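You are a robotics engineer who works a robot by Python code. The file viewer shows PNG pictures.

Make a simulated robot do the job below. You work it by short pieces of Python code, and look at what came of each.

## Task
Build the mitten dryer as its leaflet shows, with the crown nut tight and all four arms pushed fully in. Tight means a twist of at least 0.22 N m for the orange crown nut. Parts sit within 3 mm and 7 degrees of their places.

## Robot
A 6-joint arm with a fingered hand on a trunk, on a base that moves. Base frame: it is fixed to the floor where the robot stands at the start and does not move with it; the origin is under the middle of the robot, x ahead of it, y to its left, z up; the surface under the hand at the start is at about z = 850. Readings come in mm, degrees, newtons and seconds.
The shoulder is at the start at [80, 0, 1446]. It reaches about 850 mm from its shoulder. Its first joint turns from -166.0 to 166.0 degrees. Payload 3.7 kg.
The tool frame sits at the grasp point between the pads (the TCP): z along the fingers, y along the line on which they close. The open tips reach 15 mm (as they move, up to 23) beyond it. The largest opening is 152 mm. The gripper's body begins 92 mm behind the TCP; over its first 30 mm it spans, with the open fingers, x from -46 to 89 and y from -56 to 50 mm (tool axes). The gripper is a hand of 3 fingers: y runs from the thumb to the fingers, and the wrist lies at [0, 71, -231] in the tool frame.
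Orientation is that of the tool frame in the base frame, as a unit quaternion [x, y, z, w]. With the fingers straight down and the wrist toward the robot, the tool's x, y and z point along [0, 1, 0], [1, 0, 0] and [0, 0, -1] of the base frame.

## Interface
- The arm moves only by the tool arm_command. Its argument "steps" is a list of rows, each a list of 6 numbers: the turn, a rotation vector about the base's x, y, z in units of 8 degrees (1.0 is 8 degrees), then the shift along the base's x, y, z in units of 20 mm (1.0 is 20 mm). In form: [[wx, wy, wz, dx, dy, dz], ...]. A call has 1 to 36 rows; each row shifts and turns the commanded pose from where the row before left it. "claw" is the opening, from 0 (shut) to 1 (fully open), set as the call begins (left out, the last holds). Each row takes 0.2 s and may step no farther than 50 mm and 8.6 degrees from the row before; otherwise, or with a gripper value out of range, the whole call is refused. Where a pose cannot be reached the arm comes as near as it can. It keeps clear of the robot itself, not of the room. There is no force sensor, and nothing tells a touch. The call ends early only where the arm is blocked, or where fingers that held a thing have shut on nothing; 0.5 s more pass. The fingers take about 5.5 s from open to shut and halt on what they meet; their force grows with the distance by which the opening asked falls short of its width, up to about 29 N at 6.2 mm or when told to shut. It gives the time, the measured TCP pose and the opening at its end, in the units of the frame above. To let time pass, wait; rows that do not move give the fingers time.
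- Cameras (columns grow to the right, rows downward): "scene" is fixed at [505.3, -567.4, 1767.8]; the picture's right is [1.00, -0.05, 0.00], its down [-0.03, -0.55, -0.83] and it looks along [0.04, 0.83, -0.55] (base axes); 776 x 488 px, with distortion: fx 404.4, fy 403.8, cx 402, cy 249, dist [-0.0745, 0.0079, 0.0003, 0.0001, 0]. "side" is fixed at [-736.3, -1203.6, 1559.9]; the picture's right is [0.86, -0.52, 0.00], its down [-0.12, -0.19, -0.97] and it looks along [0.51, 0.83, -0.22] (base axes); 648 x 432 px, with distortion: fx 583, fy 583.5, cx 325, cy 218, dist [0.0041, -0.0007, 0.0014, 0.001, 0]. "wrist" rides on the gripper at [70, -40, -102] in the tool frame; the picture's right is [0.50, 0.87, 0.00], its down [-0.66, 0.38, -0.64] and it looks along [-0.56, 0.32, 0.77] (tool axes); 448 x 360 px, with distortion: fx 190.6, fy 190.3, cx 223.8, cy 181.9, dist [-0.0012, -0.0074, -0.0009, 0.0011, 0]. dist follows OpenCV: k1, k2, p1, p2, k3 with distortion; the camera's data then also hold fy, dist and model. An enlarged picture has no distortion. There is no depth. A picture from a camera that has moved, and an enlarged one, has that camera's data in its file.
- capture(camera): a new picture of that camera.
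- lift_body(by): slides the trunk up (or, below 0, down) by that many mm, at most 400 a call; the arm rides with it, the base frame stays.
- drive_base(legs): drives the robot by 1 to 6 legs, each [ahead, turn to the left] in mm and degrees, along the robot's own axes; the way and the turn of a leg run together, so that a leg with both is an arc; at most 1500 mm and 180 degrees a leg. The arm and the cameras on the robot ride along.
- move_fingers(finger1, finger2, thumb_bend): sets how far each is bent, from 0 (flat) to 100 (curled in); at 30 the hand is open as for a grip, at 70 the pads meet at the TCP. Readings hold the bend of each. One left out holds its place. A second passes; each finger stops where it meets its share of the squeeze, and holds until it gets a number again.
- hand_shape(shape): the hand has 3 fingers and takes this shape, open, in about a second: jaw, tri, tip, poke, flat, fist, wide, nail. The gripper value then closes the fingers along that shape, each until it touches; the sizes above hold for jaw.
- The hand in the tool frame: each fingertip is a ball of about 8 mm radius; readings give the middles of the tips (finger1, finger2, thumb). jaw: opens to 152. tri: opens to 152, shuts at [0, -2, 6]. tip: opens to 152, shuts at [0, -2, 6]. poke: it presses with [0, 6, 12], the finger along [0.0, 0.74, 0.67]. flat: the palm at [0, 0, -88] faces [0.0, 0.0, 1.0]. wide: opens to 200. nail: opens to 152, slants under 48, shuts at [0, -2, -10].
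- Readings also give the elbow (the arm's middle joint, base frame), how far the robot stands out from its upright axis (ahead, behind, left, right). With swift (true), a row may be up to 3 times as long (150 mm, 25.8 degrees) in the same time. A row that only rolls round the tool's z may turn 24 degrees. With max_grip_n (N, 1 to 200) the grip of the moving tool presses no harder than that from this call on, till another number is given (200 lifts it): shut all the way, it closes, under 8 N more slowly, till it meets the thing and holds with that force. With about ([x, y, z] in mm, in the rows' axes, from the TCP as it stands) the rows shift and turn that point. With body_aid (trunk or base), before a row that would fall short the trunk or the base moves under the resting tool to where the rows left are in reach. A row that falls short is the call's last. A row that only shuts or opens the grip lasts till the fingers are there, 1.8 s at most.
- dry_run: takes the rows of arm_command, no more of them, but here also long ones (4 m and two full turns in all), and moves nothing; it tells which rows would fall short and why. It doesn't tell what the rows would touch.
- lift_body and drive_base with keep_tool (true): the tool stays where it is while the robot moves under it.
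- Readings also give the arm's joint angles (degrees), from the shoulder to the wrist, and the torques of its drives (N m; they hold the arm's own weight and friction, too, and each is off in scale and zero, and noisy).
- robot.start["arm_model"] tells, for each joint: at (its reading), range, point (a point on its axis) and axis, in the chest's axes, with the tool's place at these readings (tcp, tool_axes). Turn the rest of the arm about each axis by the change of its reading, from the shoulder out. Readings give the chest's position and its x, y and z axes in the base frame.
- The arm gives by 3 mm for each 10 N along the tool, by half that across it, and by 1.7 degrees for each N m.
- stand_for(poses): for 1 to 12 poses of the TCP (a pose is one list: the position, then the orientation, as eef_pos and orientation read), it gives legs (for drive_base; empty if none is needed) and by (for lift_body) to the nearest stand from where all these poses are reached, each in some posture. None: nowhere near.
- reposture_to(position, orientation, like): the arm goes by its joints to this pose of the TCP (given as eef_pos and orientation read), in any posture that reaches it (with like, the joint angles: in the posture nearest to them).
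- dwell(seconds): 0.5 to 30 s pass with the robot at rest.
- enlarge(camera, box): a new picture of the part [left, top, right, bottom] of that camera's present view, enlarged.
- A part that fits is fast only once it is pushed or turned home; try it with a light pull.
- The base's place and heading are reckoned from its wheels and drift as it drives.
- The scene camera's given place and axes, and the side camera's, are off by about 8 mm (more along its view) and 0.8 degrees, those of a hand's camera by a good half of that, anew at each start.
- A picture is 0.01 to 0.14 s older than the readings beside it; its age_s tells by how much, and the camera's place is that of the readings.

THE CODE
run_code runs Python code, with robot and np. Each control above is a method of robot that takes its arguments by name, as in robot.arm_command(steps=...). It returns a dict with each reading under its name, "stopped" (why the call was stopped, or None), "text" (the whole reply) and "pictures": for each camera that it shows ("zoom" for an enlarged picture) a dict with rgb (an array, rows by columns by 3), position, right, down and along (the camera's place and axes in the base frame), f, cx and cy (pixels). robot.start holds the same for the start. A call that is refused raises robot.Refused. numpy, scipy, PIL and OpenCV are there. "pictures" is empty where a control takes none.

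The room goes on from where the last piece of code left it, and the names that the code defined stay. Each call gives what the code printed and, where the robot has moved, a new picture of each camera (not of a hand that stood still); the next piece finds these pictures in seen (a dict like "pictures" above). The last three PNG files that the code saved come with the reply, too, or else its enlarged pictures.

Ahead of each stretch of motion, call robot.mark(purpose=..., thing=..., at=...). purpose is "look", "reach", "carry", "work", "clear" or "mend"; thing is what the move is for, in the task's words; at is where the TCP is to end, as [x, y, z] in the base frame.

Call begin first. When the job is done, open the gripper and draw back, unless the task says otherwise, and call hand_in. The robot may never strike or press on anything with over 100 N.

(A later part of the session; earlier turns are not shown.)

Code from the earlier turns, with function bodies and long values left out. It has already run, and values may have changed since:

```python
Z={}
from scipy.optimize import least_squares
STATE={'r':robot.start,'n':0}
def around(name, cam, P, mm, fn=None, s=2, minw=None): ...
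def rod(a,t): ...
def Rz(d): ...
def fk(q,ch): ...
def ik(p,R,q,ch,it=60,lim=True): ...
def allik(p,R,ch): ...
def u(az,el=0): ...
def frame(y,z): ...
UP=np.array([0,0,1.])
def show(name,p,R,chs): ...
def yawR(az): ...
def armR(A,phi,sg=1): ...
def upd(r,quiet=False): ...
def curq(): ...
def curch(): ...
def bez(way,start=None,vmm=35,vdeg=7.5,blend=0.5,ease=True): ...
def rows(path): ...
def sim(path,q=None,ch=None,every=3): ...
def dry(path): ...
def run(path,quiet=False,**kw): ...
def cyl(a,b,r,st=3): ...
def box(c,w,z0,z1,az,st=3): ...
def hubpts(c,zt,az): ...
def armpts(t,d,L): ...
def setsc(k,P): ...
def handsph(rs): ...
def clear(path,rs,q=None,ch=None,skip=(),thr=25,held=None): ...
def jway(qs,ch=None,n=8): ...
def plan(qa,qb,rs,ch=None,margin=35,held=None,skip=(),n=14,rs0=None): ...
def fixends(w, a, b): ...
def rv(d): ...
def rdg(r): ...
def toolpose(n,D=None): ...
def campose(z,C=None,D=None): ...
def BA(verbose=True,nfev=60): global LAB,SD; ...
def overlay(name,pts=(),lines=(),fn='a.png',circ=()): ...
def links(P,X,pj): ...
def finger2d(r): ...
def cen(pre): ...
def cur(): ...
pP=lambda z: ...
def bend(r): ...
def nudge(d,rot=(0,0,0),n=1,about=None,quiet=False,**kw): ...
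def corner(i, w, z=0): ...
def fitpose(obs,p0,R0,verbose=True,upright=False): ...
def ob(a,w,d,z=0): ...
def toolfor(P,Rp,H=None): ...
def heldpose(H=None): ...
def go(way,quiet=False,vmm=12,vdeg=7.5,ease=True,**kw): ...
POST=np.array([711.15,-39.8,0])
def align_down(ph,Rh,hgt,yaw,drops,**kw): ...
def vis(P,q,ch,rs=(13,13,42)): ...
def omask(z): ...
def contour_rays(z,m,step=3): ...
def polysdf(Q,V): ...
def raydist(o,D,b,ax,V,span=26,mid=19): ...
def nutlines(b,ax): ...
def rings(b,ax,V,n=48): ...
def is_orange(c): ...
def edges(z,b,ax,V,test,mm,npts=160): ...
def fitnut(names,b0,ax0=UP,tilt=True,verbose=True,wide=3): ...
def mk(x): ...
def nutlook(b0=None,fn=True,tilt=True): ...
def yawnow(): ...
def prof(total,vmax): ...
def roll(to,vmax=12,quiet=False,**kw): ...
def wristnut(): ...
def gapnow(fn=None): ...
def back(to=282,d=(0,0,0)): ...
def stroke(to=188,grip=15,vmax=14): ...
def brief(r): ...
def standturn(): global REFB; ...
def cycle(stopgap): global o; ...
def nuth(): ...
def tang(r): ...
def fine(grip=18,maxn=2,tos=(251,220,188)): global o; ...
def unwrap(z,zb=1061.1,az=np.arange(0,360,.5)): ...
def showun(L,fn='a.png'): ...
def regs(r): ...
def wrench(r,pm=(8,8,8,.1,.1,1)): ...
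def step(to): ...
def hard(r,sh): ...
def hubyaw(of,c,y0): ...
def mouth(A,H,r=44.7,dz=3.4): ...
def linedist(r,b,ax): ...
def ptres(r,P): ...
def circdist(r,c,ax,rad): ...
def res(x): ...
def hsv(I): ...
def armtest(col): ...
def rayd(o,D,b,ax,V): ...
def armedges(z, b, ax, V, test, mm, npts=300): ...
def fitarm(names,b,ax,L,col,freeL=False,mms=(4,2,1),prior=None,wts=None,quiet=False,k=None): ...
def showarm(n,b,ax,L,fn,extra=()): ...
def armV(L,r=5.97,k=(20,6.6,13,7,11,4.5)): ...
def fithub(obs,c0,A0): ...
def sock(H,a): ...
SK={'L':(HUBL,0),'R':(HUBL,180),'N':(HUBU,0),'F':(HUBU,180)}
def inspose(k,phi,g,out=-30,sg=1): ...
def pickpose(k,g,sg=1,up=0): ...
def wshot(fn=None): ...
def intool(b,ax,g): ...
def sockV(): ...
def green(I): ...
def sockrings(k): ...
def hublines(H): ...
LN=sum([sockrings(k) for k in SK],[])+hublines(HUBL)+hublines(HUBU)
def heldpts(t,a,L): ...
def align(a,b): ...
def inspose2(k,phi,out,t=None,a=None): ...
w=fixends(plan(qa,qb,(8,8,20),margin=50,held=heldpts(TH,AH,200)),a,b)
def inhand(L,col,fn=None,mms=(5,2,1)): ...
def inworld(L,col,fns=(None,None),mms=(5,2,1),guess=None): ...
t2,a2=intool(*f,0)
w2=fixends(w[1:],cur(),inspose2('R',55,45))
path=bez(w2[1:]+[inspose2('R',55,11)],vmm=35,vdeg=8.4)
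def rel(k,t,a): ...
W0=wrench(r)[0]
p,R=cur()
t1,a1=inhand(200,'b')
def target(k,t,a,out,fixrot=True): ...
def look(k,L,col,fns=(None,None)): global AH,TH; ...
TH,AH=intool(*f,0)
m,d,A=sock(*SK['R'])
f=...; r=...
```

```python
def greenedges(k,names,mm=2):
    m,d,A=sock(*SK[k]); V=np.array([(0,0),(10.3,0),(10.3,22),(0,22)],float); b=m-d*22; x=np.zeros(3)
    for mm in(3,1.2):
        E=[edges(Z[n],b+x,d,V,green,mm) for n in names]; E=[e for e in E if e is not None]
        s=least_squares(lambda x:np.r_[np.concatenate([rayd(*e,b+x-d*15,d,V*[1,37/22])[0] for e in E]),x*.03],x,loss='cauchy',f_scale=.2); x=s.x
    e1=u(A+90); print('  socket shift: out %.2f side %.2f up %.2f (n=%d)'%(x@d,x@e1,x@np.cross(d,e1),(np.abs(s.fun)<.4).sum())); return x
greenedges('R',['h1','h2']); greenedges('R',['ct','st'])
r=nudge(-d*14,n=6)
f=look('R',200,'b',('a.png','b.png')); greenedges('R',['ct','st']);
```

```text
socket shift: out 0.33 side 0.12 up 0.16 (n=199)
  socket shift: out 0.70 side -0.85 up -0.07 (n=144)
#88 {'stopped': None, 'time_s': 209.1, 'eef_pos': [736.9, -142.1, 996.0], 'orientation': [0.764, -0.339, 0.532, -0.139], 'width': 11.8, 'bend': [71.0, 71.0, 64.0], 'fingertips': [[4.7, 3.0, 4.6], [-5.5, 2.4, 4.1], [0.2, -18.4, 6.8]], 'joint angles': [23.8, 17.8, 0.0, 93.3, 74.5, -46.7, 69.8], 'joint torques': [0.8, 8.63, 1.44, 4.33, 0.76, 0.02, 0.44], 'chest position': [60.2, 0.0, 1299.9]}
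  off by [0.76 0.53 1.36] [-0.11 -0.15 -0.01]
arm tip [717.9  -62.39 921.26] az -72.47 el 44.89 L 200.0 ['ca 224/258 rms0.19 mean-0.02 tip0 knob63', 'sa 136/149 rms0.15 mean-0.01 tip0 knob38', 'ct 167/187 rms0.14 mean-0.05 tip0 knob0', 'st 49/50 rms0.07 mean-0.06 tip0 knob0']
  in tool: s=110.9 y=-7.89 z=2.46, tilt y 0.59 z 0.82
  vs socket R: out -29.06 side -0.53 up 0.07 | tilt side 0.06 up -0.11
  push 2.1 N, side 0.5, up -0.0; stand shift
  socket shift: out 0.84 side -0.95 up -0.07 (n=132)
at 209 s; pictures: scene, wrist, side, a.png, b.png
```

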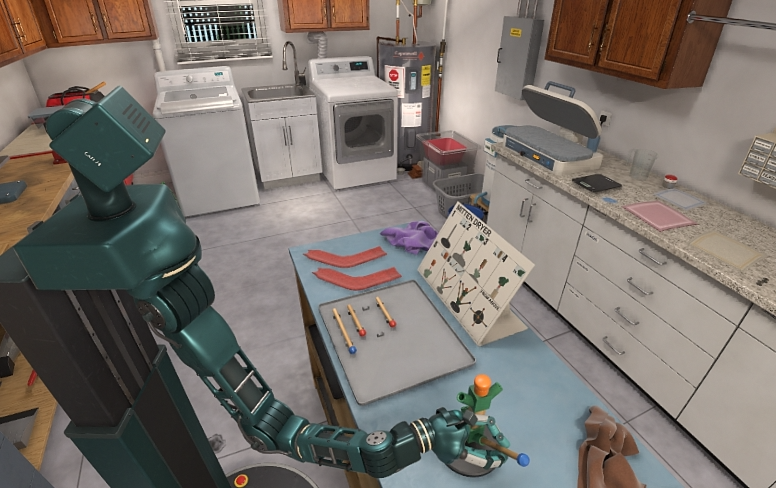

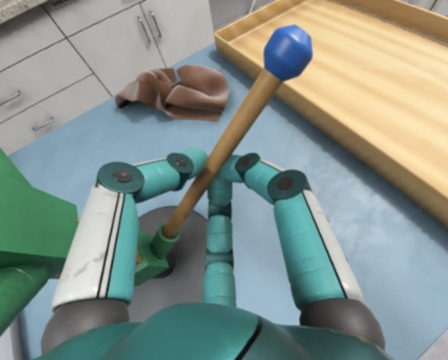

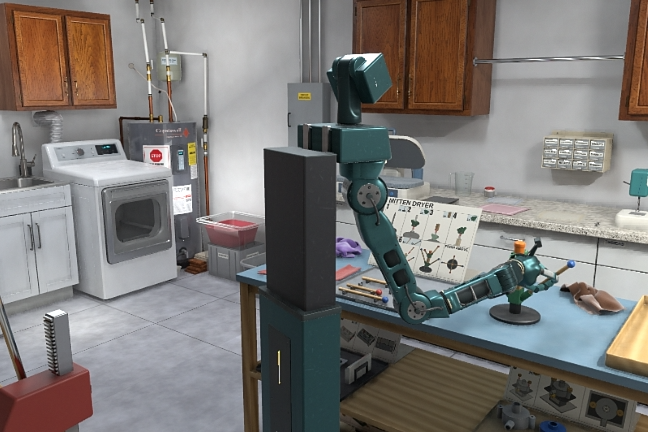

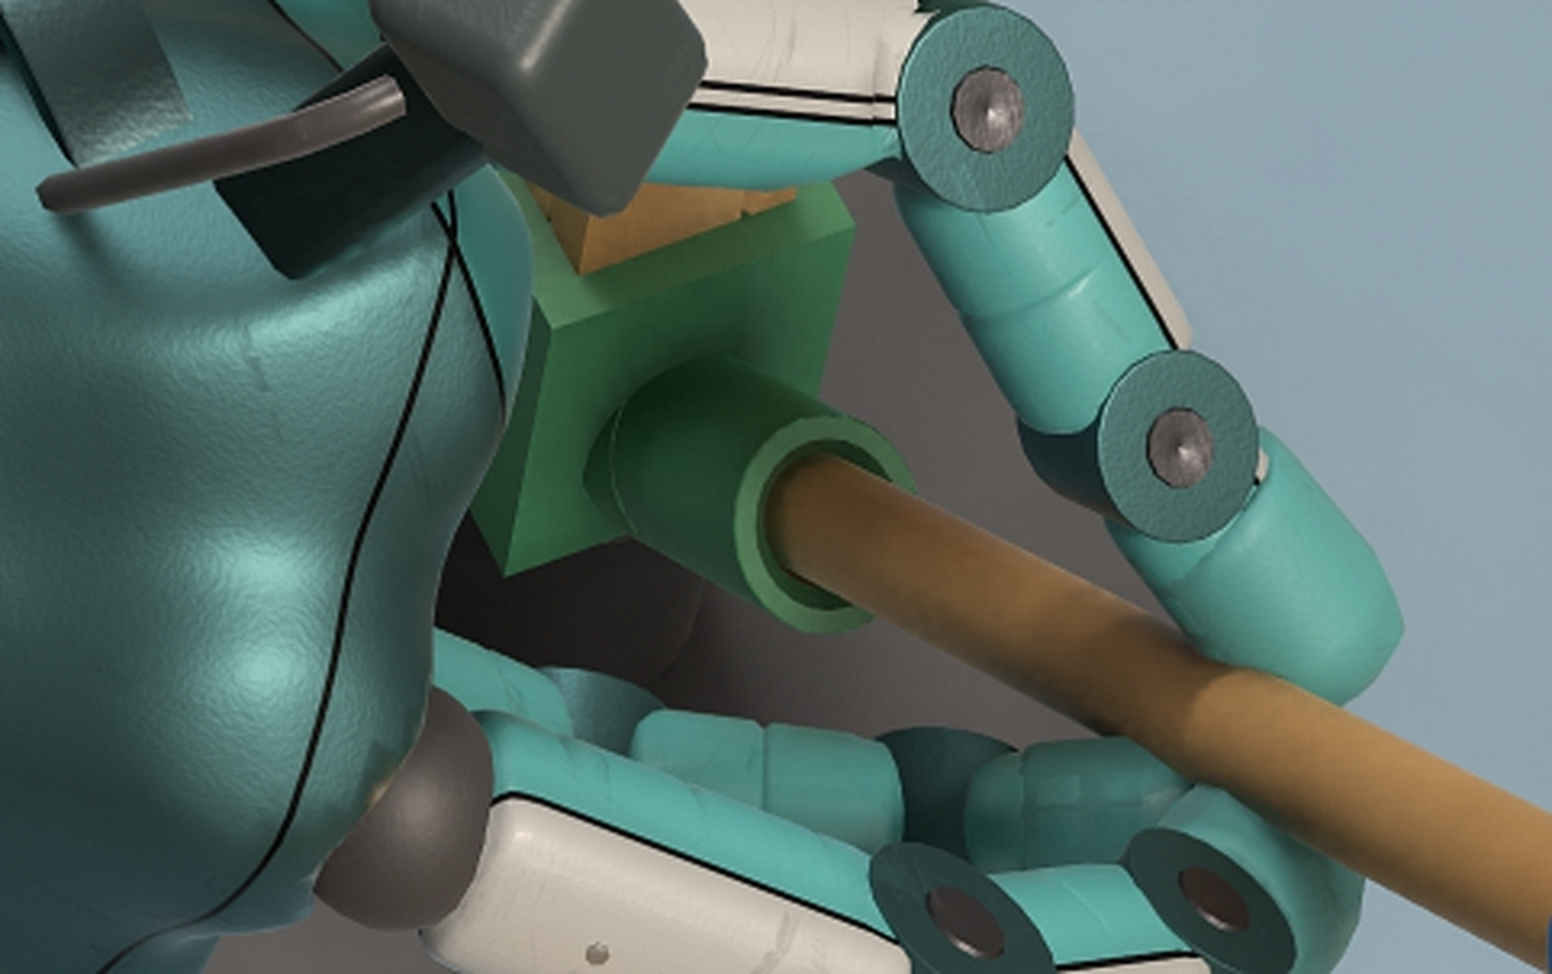

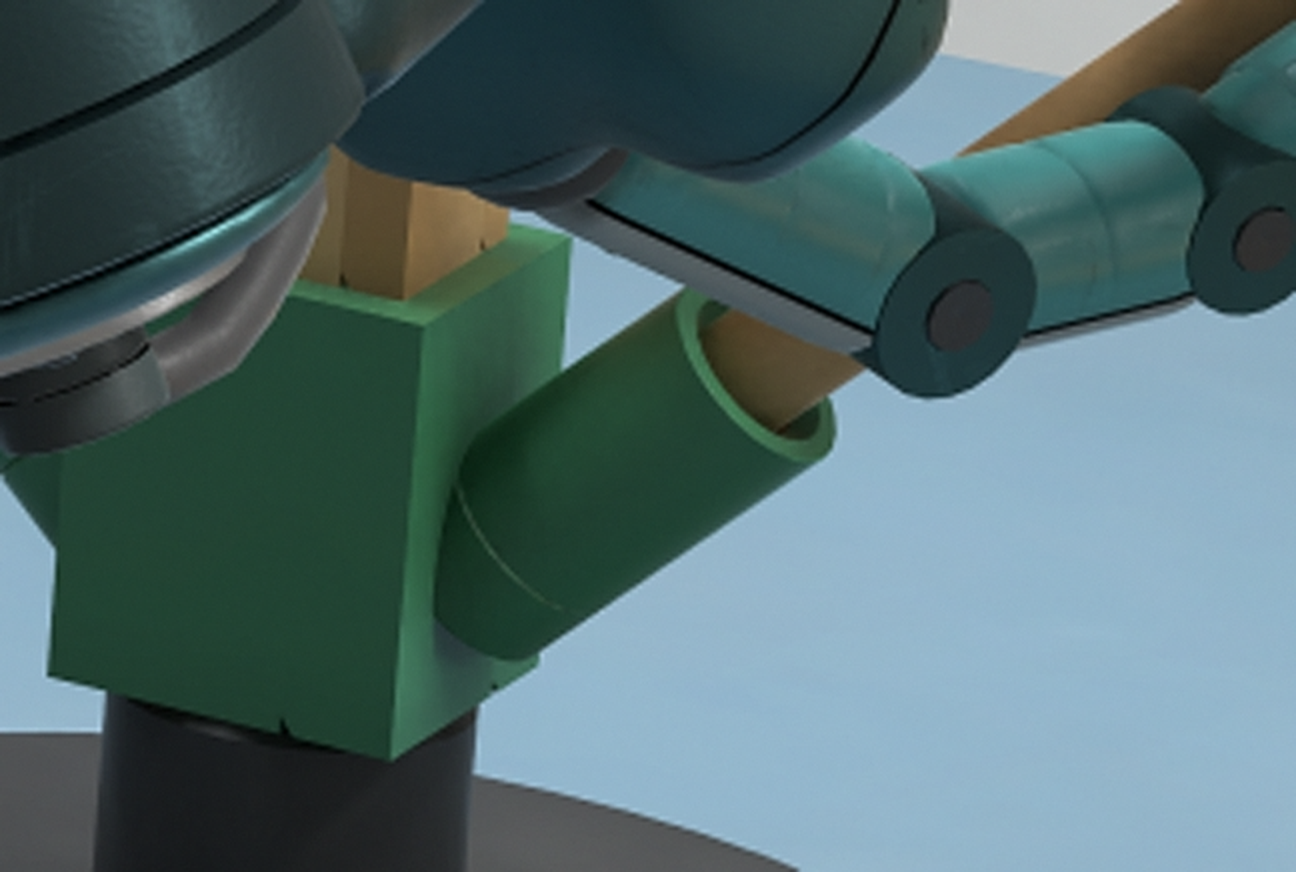

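```python
def footfit():
    z=around('ft','scene',POST+UP*863,290); z2=around('ft2','side',POST+UP*863,200)
    V=np.array([(0,0),(78.5,0),(78.5,9),(75.5,12),(0,12)],float); b=POST+UP*851; dark=lambda I:(hsv(I)[2]<.45)&(hsv(I)[1]<.3)
    E=[edges(k,b,UP,V,dark,4,300) for k in(z,z2)]
    def res(x):
        out=[]
        for o,D in E:
            t0=(b[2]+6-o[2])/D[:,2]; P=o+D[:,None,:]*(t0[:,None]+np.linspace(-30,30,121))[...,None]-b-x*[1,1,1]; out.append(polysdf(np.stack([np.hypot(P[...,0],P[...,1]),P[...,2]],-1),V).min(1))
        return np.concatenate(out)
    s=least_squares(res,np.zeros(3),loss='cauchy',f_scale=.4); print('  foot',s.x.round(2),(np.abs(s.fun)<1).sum(),np.median(s.fun).round(2)); return s.x
footfit()
r=nudge(-d*3,n=3)
f=look('R',200,'b',('a.png','b.png')); greenedges('R',['ct','st']); footfit()
around('h3','scene',POST+UP*995,260); overlay('h3',lines=LN,fn='c.png');
```

```text
foot [-1.52 -0.67  1.49] 207 0.25
#89 {'stopped': None, 'time_s': 210.1, 'eef_pos': [735.7, -142.6, 994.6], 'orientation': [0.762, -0.341, 0.533, -0.138], 'width': 11.8, 'bend': [71.0, 71.0, 64.0], 'fingertips': [[4.7, 3.0, 4.6], [-4.0, 3.3, 4.2], [0.2, -18.4, 6.8]], 'joint angles': [23.7, 17.6, 0.0, 93.3, 74.7, -46.4, 69.4], 'joint torques': [-0.66, 5.58, 1.3, 2.26, 0.77, -0.81, 0.76], 'chest position': [60.0, -0.3, 1299.9]}
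  off by [-0.25 -2.25  1.03] [-0.02 -0.14 -0.23]
arm tip [717.86 -62.28 921.11] az -73.10 el 44.71 L 200.0 ['ca 228/257 rms0.18 mean-0.03 tip0 knob64', 'sa 130/149 rms0.14 mean-0.03 tip0 knob31', 'ct 164/178 rms0.16 mean-0.04 tip0 knob0', 'st 46/47 rms0.06 mean-0.02 tip0 knob0']
  in tool: s=110.3 y=-8.22 z=2.28, tilt y 0.90 z 0.80
  vs socket R: out -29.26 side -0.54 up 0.05 | tilt side -0.39 up -0.29
  push 6.5 N, side 1.3, up -1.2; stand shift
  socket shift: out 0.57 side -0.92 up -0.13 (n=123)
  foot [-1.51 -0.68  1.48] 201 0.29
at 210 s; pictures: scene, wrist, side, a.png, b.png, c.png
```

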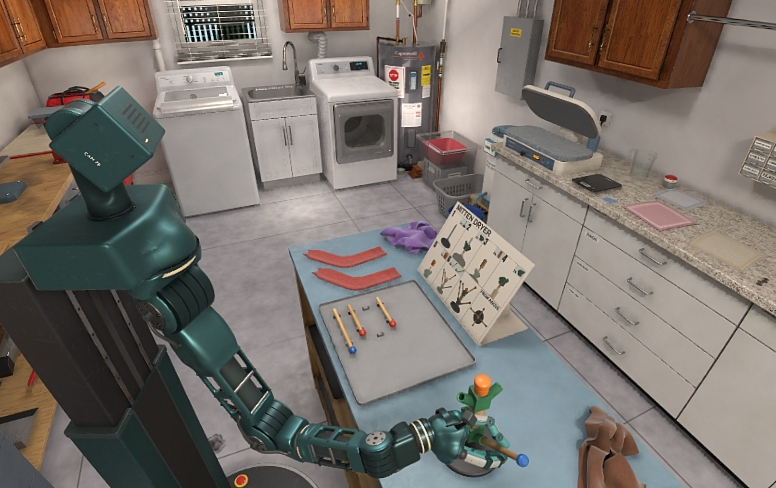

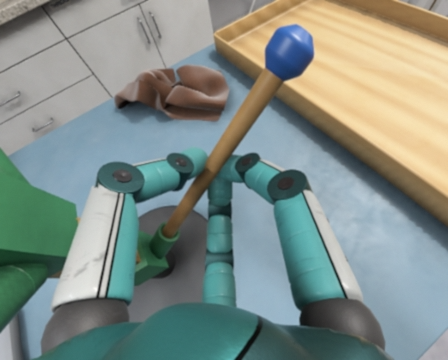

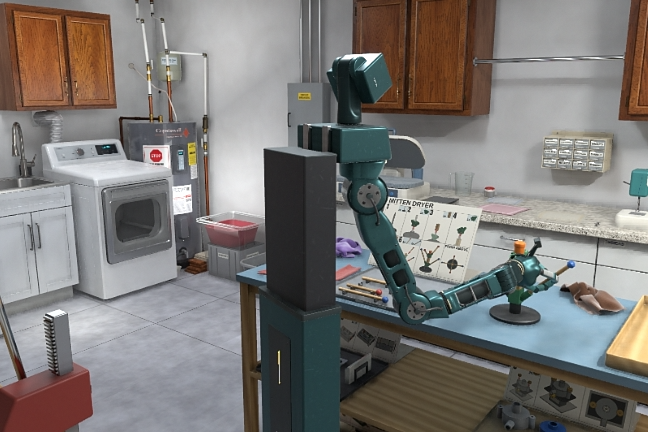

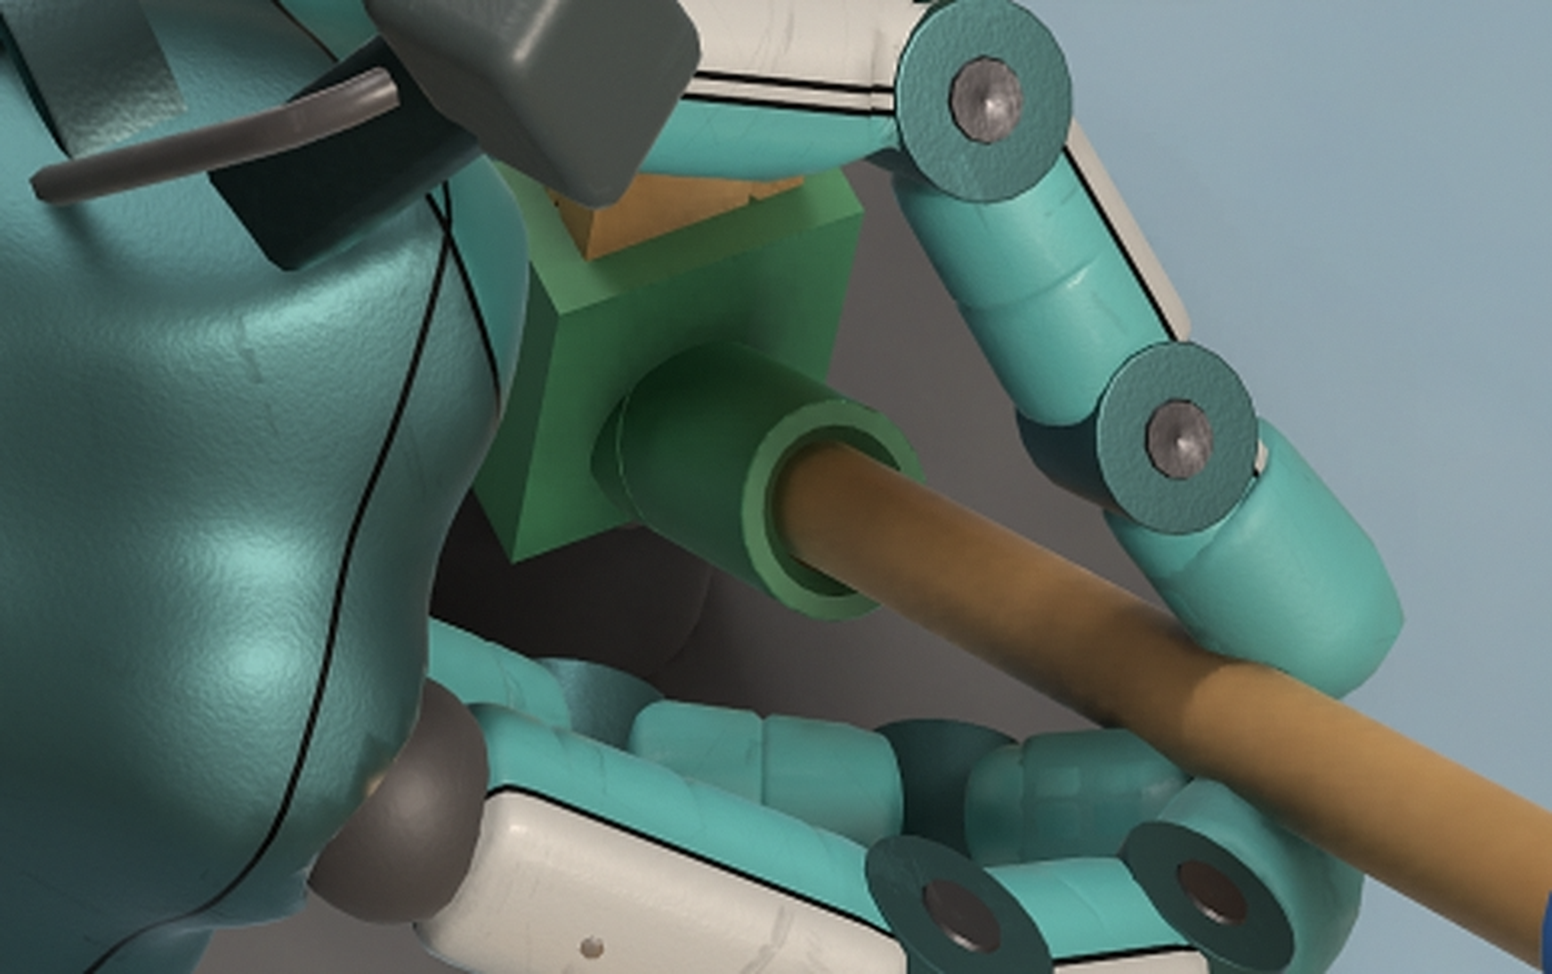

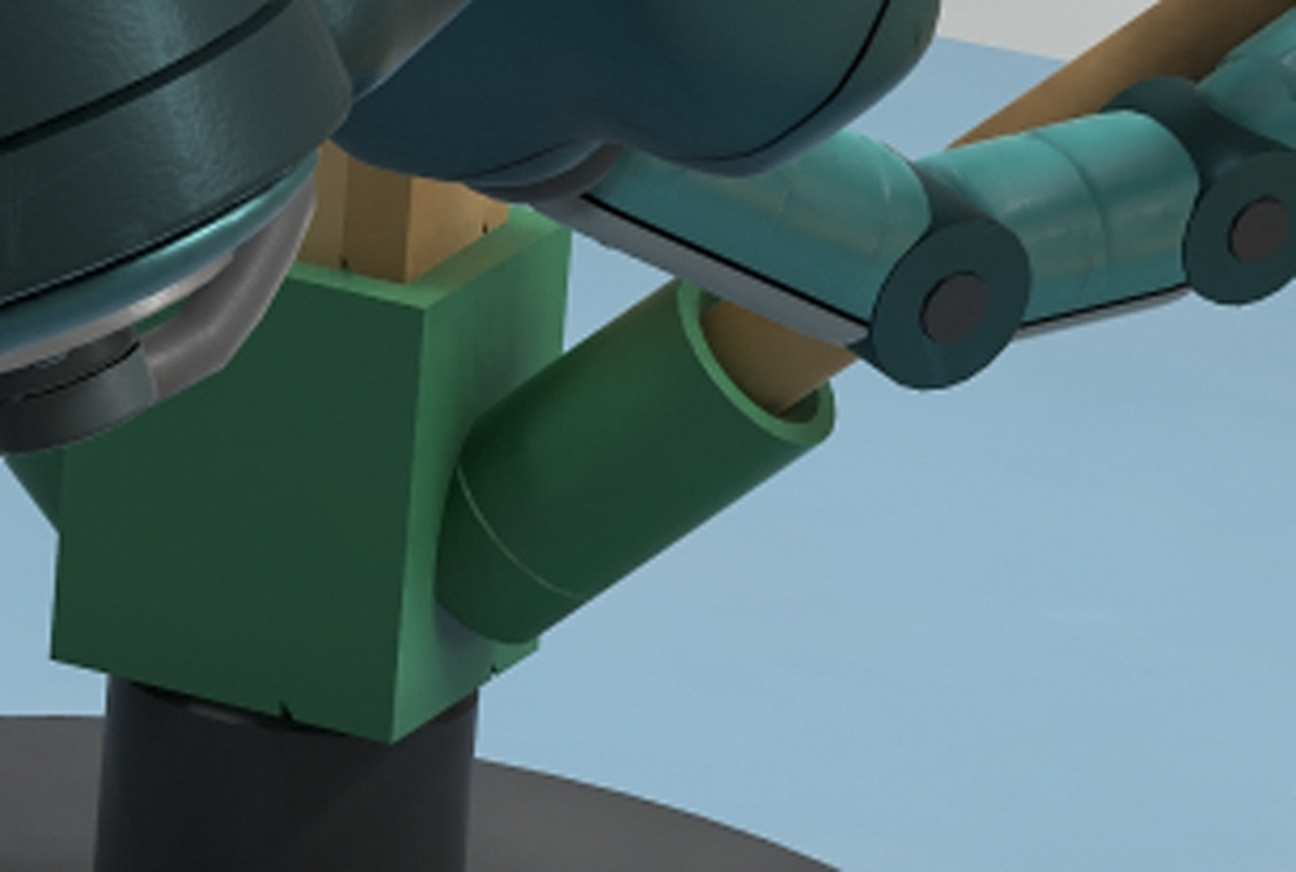

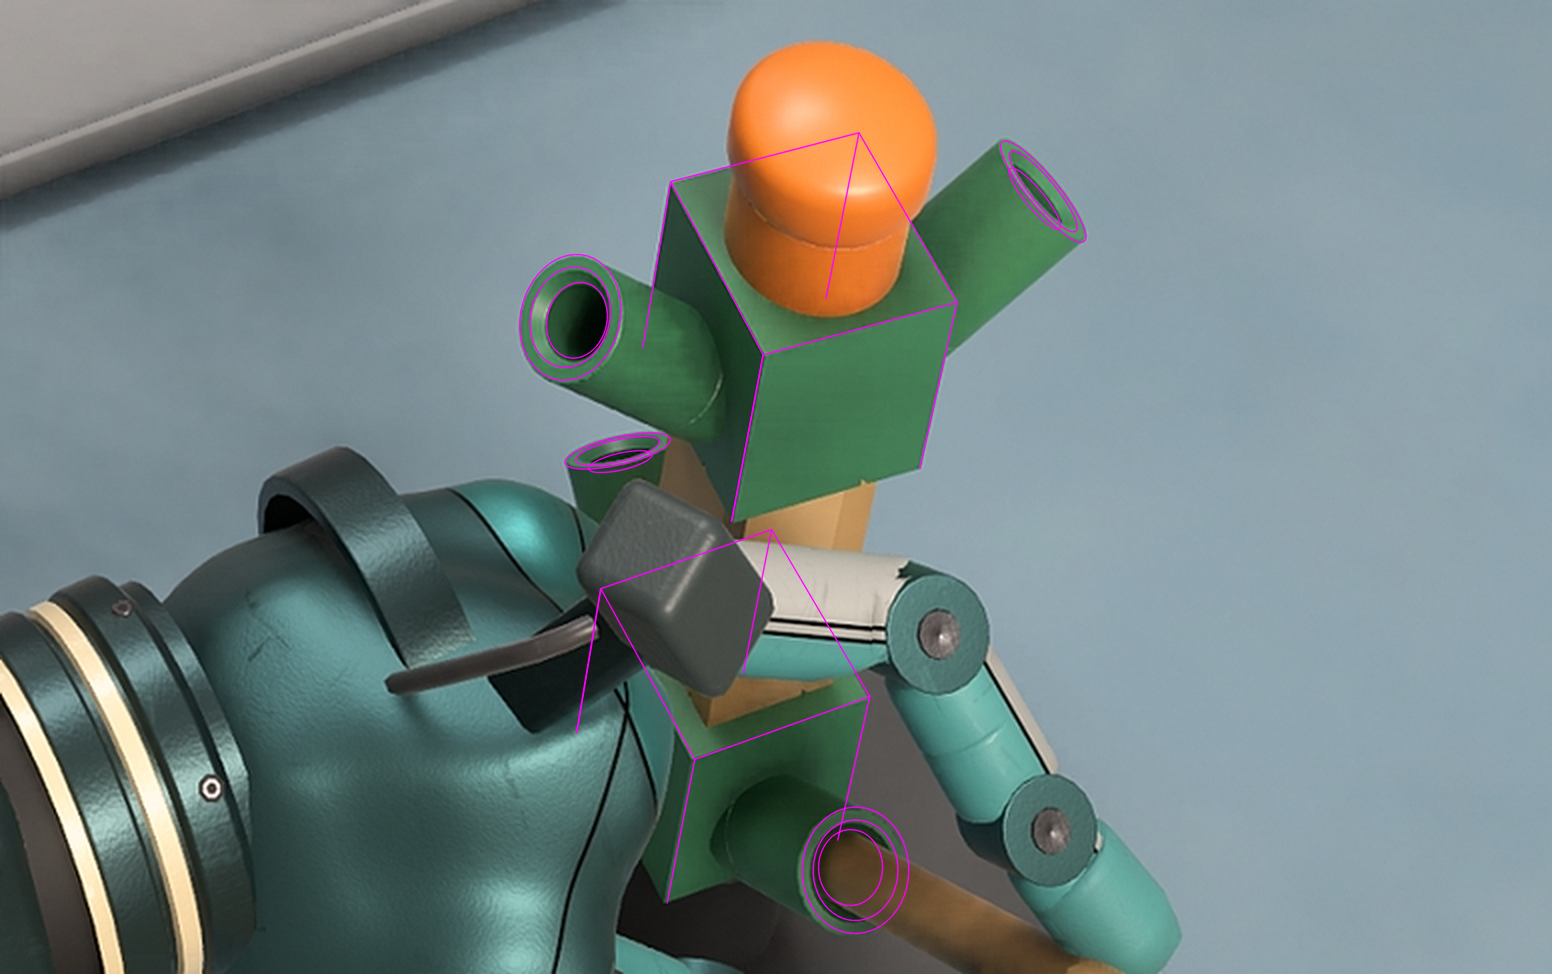

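```python
r=nudge(-d*3.5,n=3)
f=look('R',200,'b'); greenedges('R',['ct','st']); footfit();
```

```text
#90 {'stopped': None, 'time_s': 210.9, 'eef_pos': [733.6, -142.0, 994.7], 'orientation': [0.76, -0.342, 0.534, -0.139], 'width': 11.7, 'bend': [71.0, 72.0, 64.0], 'fingertips': [[4.7, 3.0, 4.6], [-4.0, 3.3, 4.2], [0.2, -18.4, 6.8]], 'joint angles': [23.6, 17.2, 0.0, 93.6, 74.9, -46.0, 69.1], 'joint torques': [-1.8, 3.0, 1.65, 1.3, 0.74, -1.9, 1.18], 'chest position': [59.2, -1.9, 1299.2]}
  off by [-1.4  -2.59  1.97] [ 0.08 -0.24 -0.17]
arm tip [717.83 -62.28 921.1 ] az -74.35 el 44.76 L 200.0 ['ca 231/259 rms0.18 mean-0.01 tip0 knob65', 'sa 135/151 rms0.15 mean-0.03 tip0 knob35', 'ct 163/176 rms0.16 mean-0.05 tip0 knob0', 'st 46/46 rms0.05 mean-0.02 tip0 knob0']
  in tool: s=109.7 y=-8.59 z=2.51, tilt y 1.18 z 0.28
  vs socket R: out -29.27 side -0.57 up 0.05 | tilt side -1.27 up -0.22
  push 10.4 N, side -1.0, up -0.8; stand shift
  socket shift: out 0.81 side -0.97 up -0.09 (n=123)
  foot [-1.65 -0.51  1.5 ] 196 0.38
at 211 s; pictures: scene, wrist, side, 735_zoom.png, 737_zoom.png, 739_zoom.png
```

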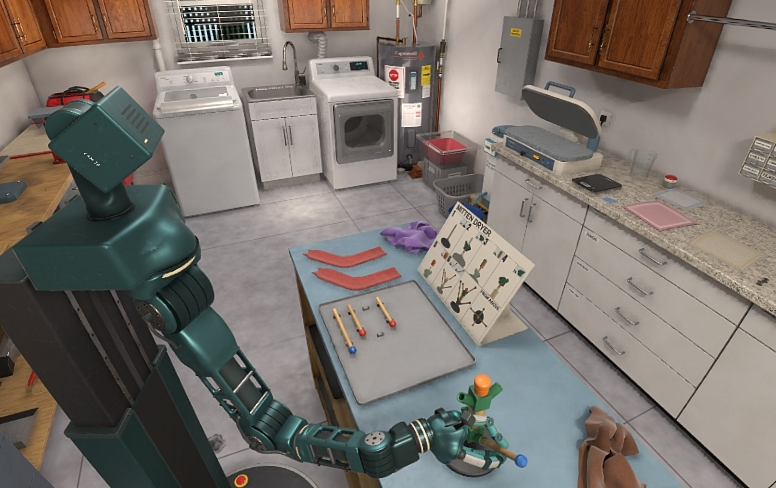

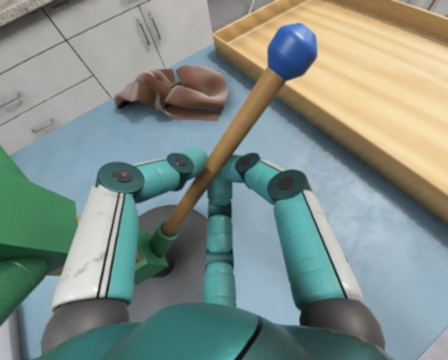

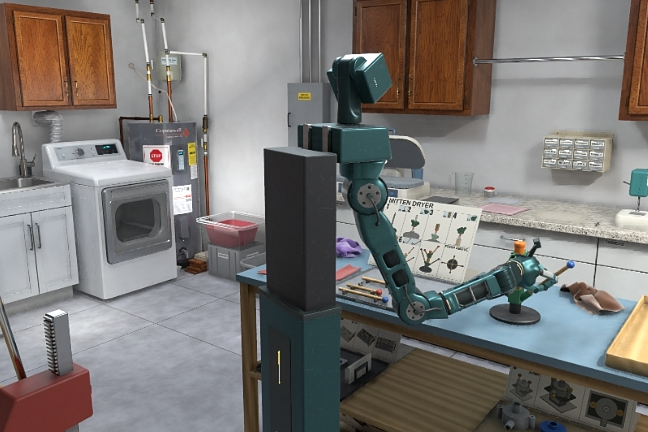

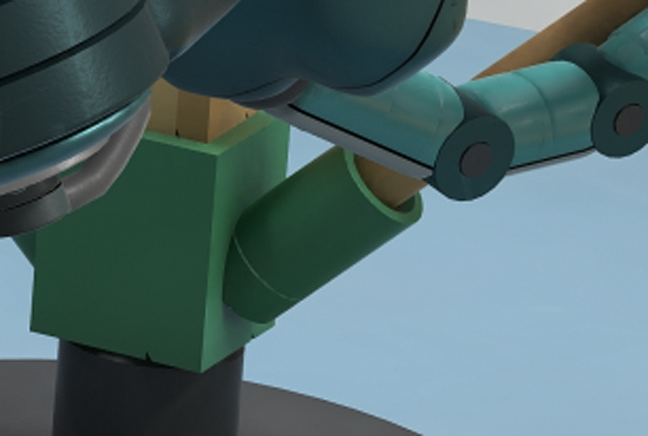

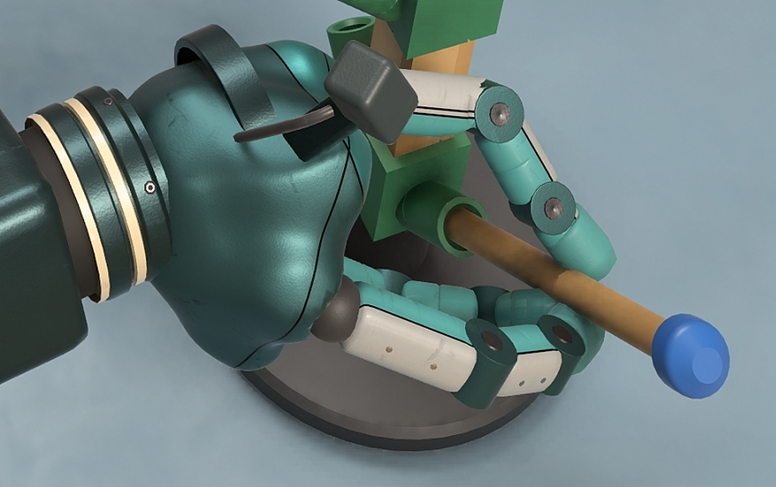

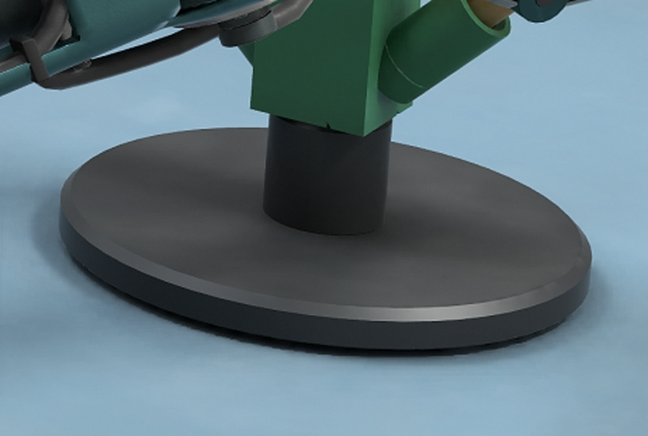

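```python
robot.mark(purpose='work',thing='long blue arm (first): light pull to check the fit',at=(cur()[0]+d*2).tolist())
r=nudge(d*8.7,n=4)
f=look('R',200,'b',('a.png',None)); greenedges('R',['ct','st']); footfit(); print(wrench(r)[0],W0)
```

```text
#91 {'stopped': None, 'time_s': 212.1, 'eef_pos': [738.4, -140.0, 991.6], 'orientation': [0.767, -0.335, 0.53, -0.14], 'width': 9.4, 'bend': [71.0, 71.0, 67.0], 'fingertips': [[4.7, 3.0, 4.6], [-4.0, 3.3, 4.2], [-0.3, -9.2, 1.3]], 'joint angles': [23.9, 17.9, 0.0, 92.7, 75.1, -47.3, 69.1], 'joint torques': [3.87, 11.38, 1.68, 6.35, 0.74, 1.15, -0.22], 'chest position': [62.0, -0.1, 1299.1]}
  off by [ 3.07  8.35 -8.59] [-0.16  0.61  1.01]
arm tip [716.7  -64.3  921.03] az -78.58 el 45.80 L 200.0 ['ca 230/258 rms0.16 mean0.01 tip0 knob70', 'sa 145/157 rms0.15 mean-0.01 tip0 knob41', 'ct 158/167 rms0.15 mean-0.01 tip0 knob5', 'st 52/53 rms0.06 mean-0.07 tip0 knob0']
  in tool: s=106.5 y=-3.24 z=-8.91, tilt y 2.49 z -3.77
  vs socket R: out -28.20 side -2.25 up -1.12 | tilt side -4.19 up 0.96
  push -4.3 N, side -3.0, up 0.1; stand shift
  socket shift: out 1.41 side -3.84 up -0.72 (n=130)
  foot [-2.28 -1.71  1.34] 205 0.65
[-1.94 -3.7   3.07  0.04  0.01  0.51] [-0.53  0.95  0.39 -0.07  0.02 -0.22]
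at 212 s; pictures: scene, wrist, side, a.png
```

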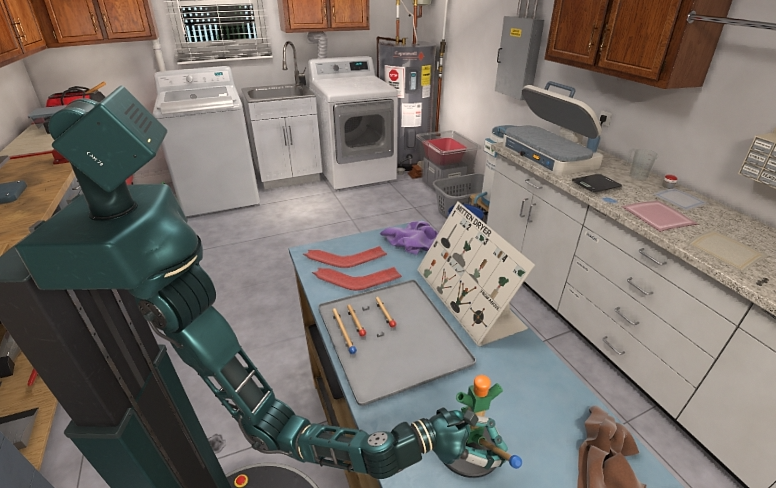

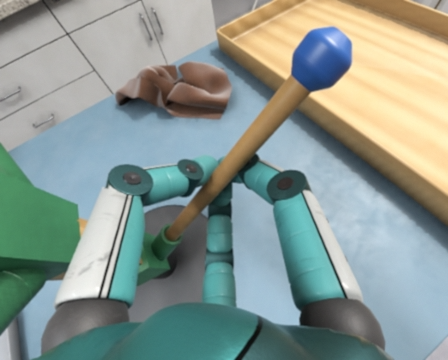

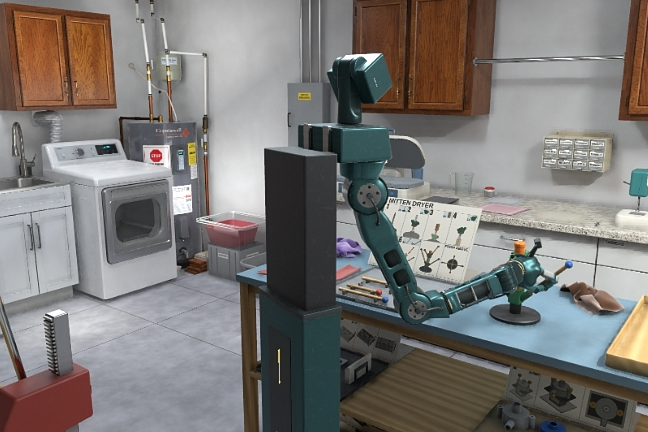

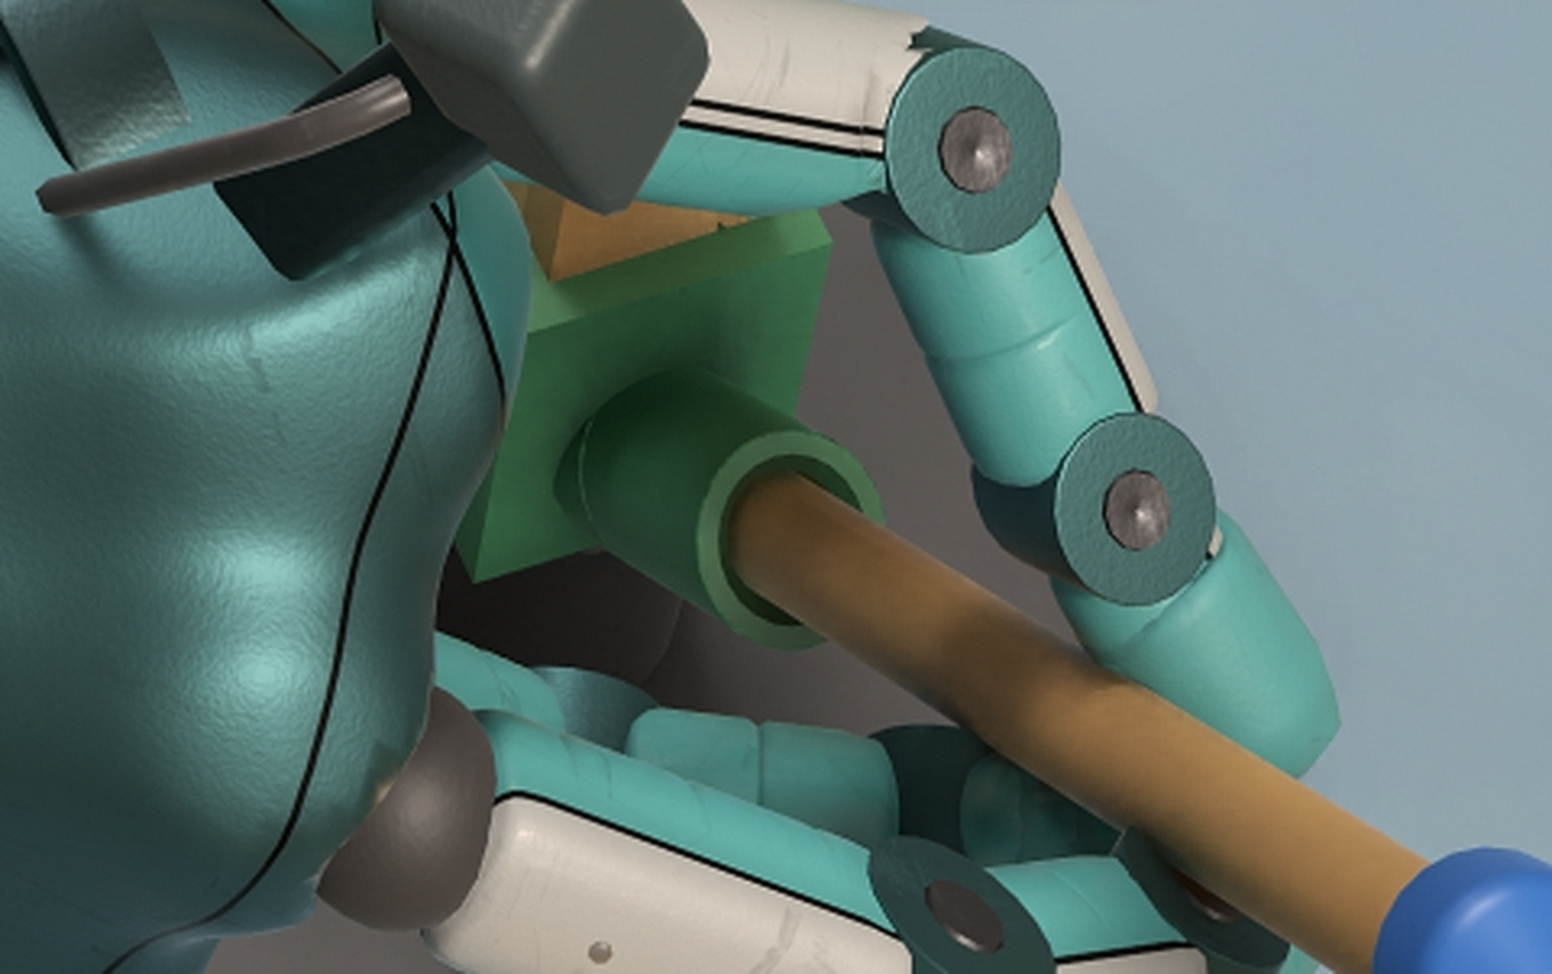

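```python
robot.mark(purpose='clear',thing='long blue arm (first)',at=(cur()[0]-cur()[1][:,2]*45).tolist())
r=upd(robot.arm_command(steps=[[0]*6],claw=0.27))
f=look('R',200,'b',('a.png',None)); greenedges('R',['ct','st']); footfit(); print(wrench(r)[0],W0)
around('h3','scene',POST+UP*995,260); overlay('h3',lines=LN,fn='c.png');
```

```text
#92 {'stopped': None, 'time_s': 213.4, 'eef_pos': [737.6, -143.0, 994.9], 'orientation': [0.764, -0.336, 0.533, -0.139], 'width': 41.6, 'bend': [59.0, 59.0, 59.0], 'fingertips': [[25.1, 13.9, 6.4], [-24.9, 13.9, 5.9], [0.5, -28.5, 5.4]], 'joint angles': [24.1, 17.9, 0.0, 93.0, 75.0, -47.3, 69.0], 'joint torques': [1.79, 9.98, 1.69, 4.82, 0.73, 0.54, 0.09], 'chest position': [60.1, -0.5, 1298.7]}
arm tip [716.1  -63.81 921.51] az -76.04 el 43.06 L 200.0 ['ca 246/259 rms0.17 mean0.02 tip0 knob66', 'sa 162/173 rms0.15 mean-0.03 tip0 knob41', 'ct 194/195 rms0.11 mean-0.02 tip0 knob0', 'st 83/86 rms0.07 mean-0.04 tip0 knob0']
  in tool: s=110.2 y=-2.32 z=-2.12, tilt y 3.90 z -0.31
  vs socket R: out -28.31 side -2.68 up -0.32 | tilt side -2.54 up -1.88
  push -0.7 N, side 1.2, up -1.0; stand shift
  socket shift: out 1.72 side -4.00 up -0.73 (n=90)
  foot [-2.59 -2.4   1.58] 236 0.25
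[ 1.49 -0.79 -0.19  0.02  0.01  0.3 ] [-0.53  0.95  0.39 -0.07  0.02 -0.22]
at 213 s; pictures: scene, wrist, side, a.png, c.png
```

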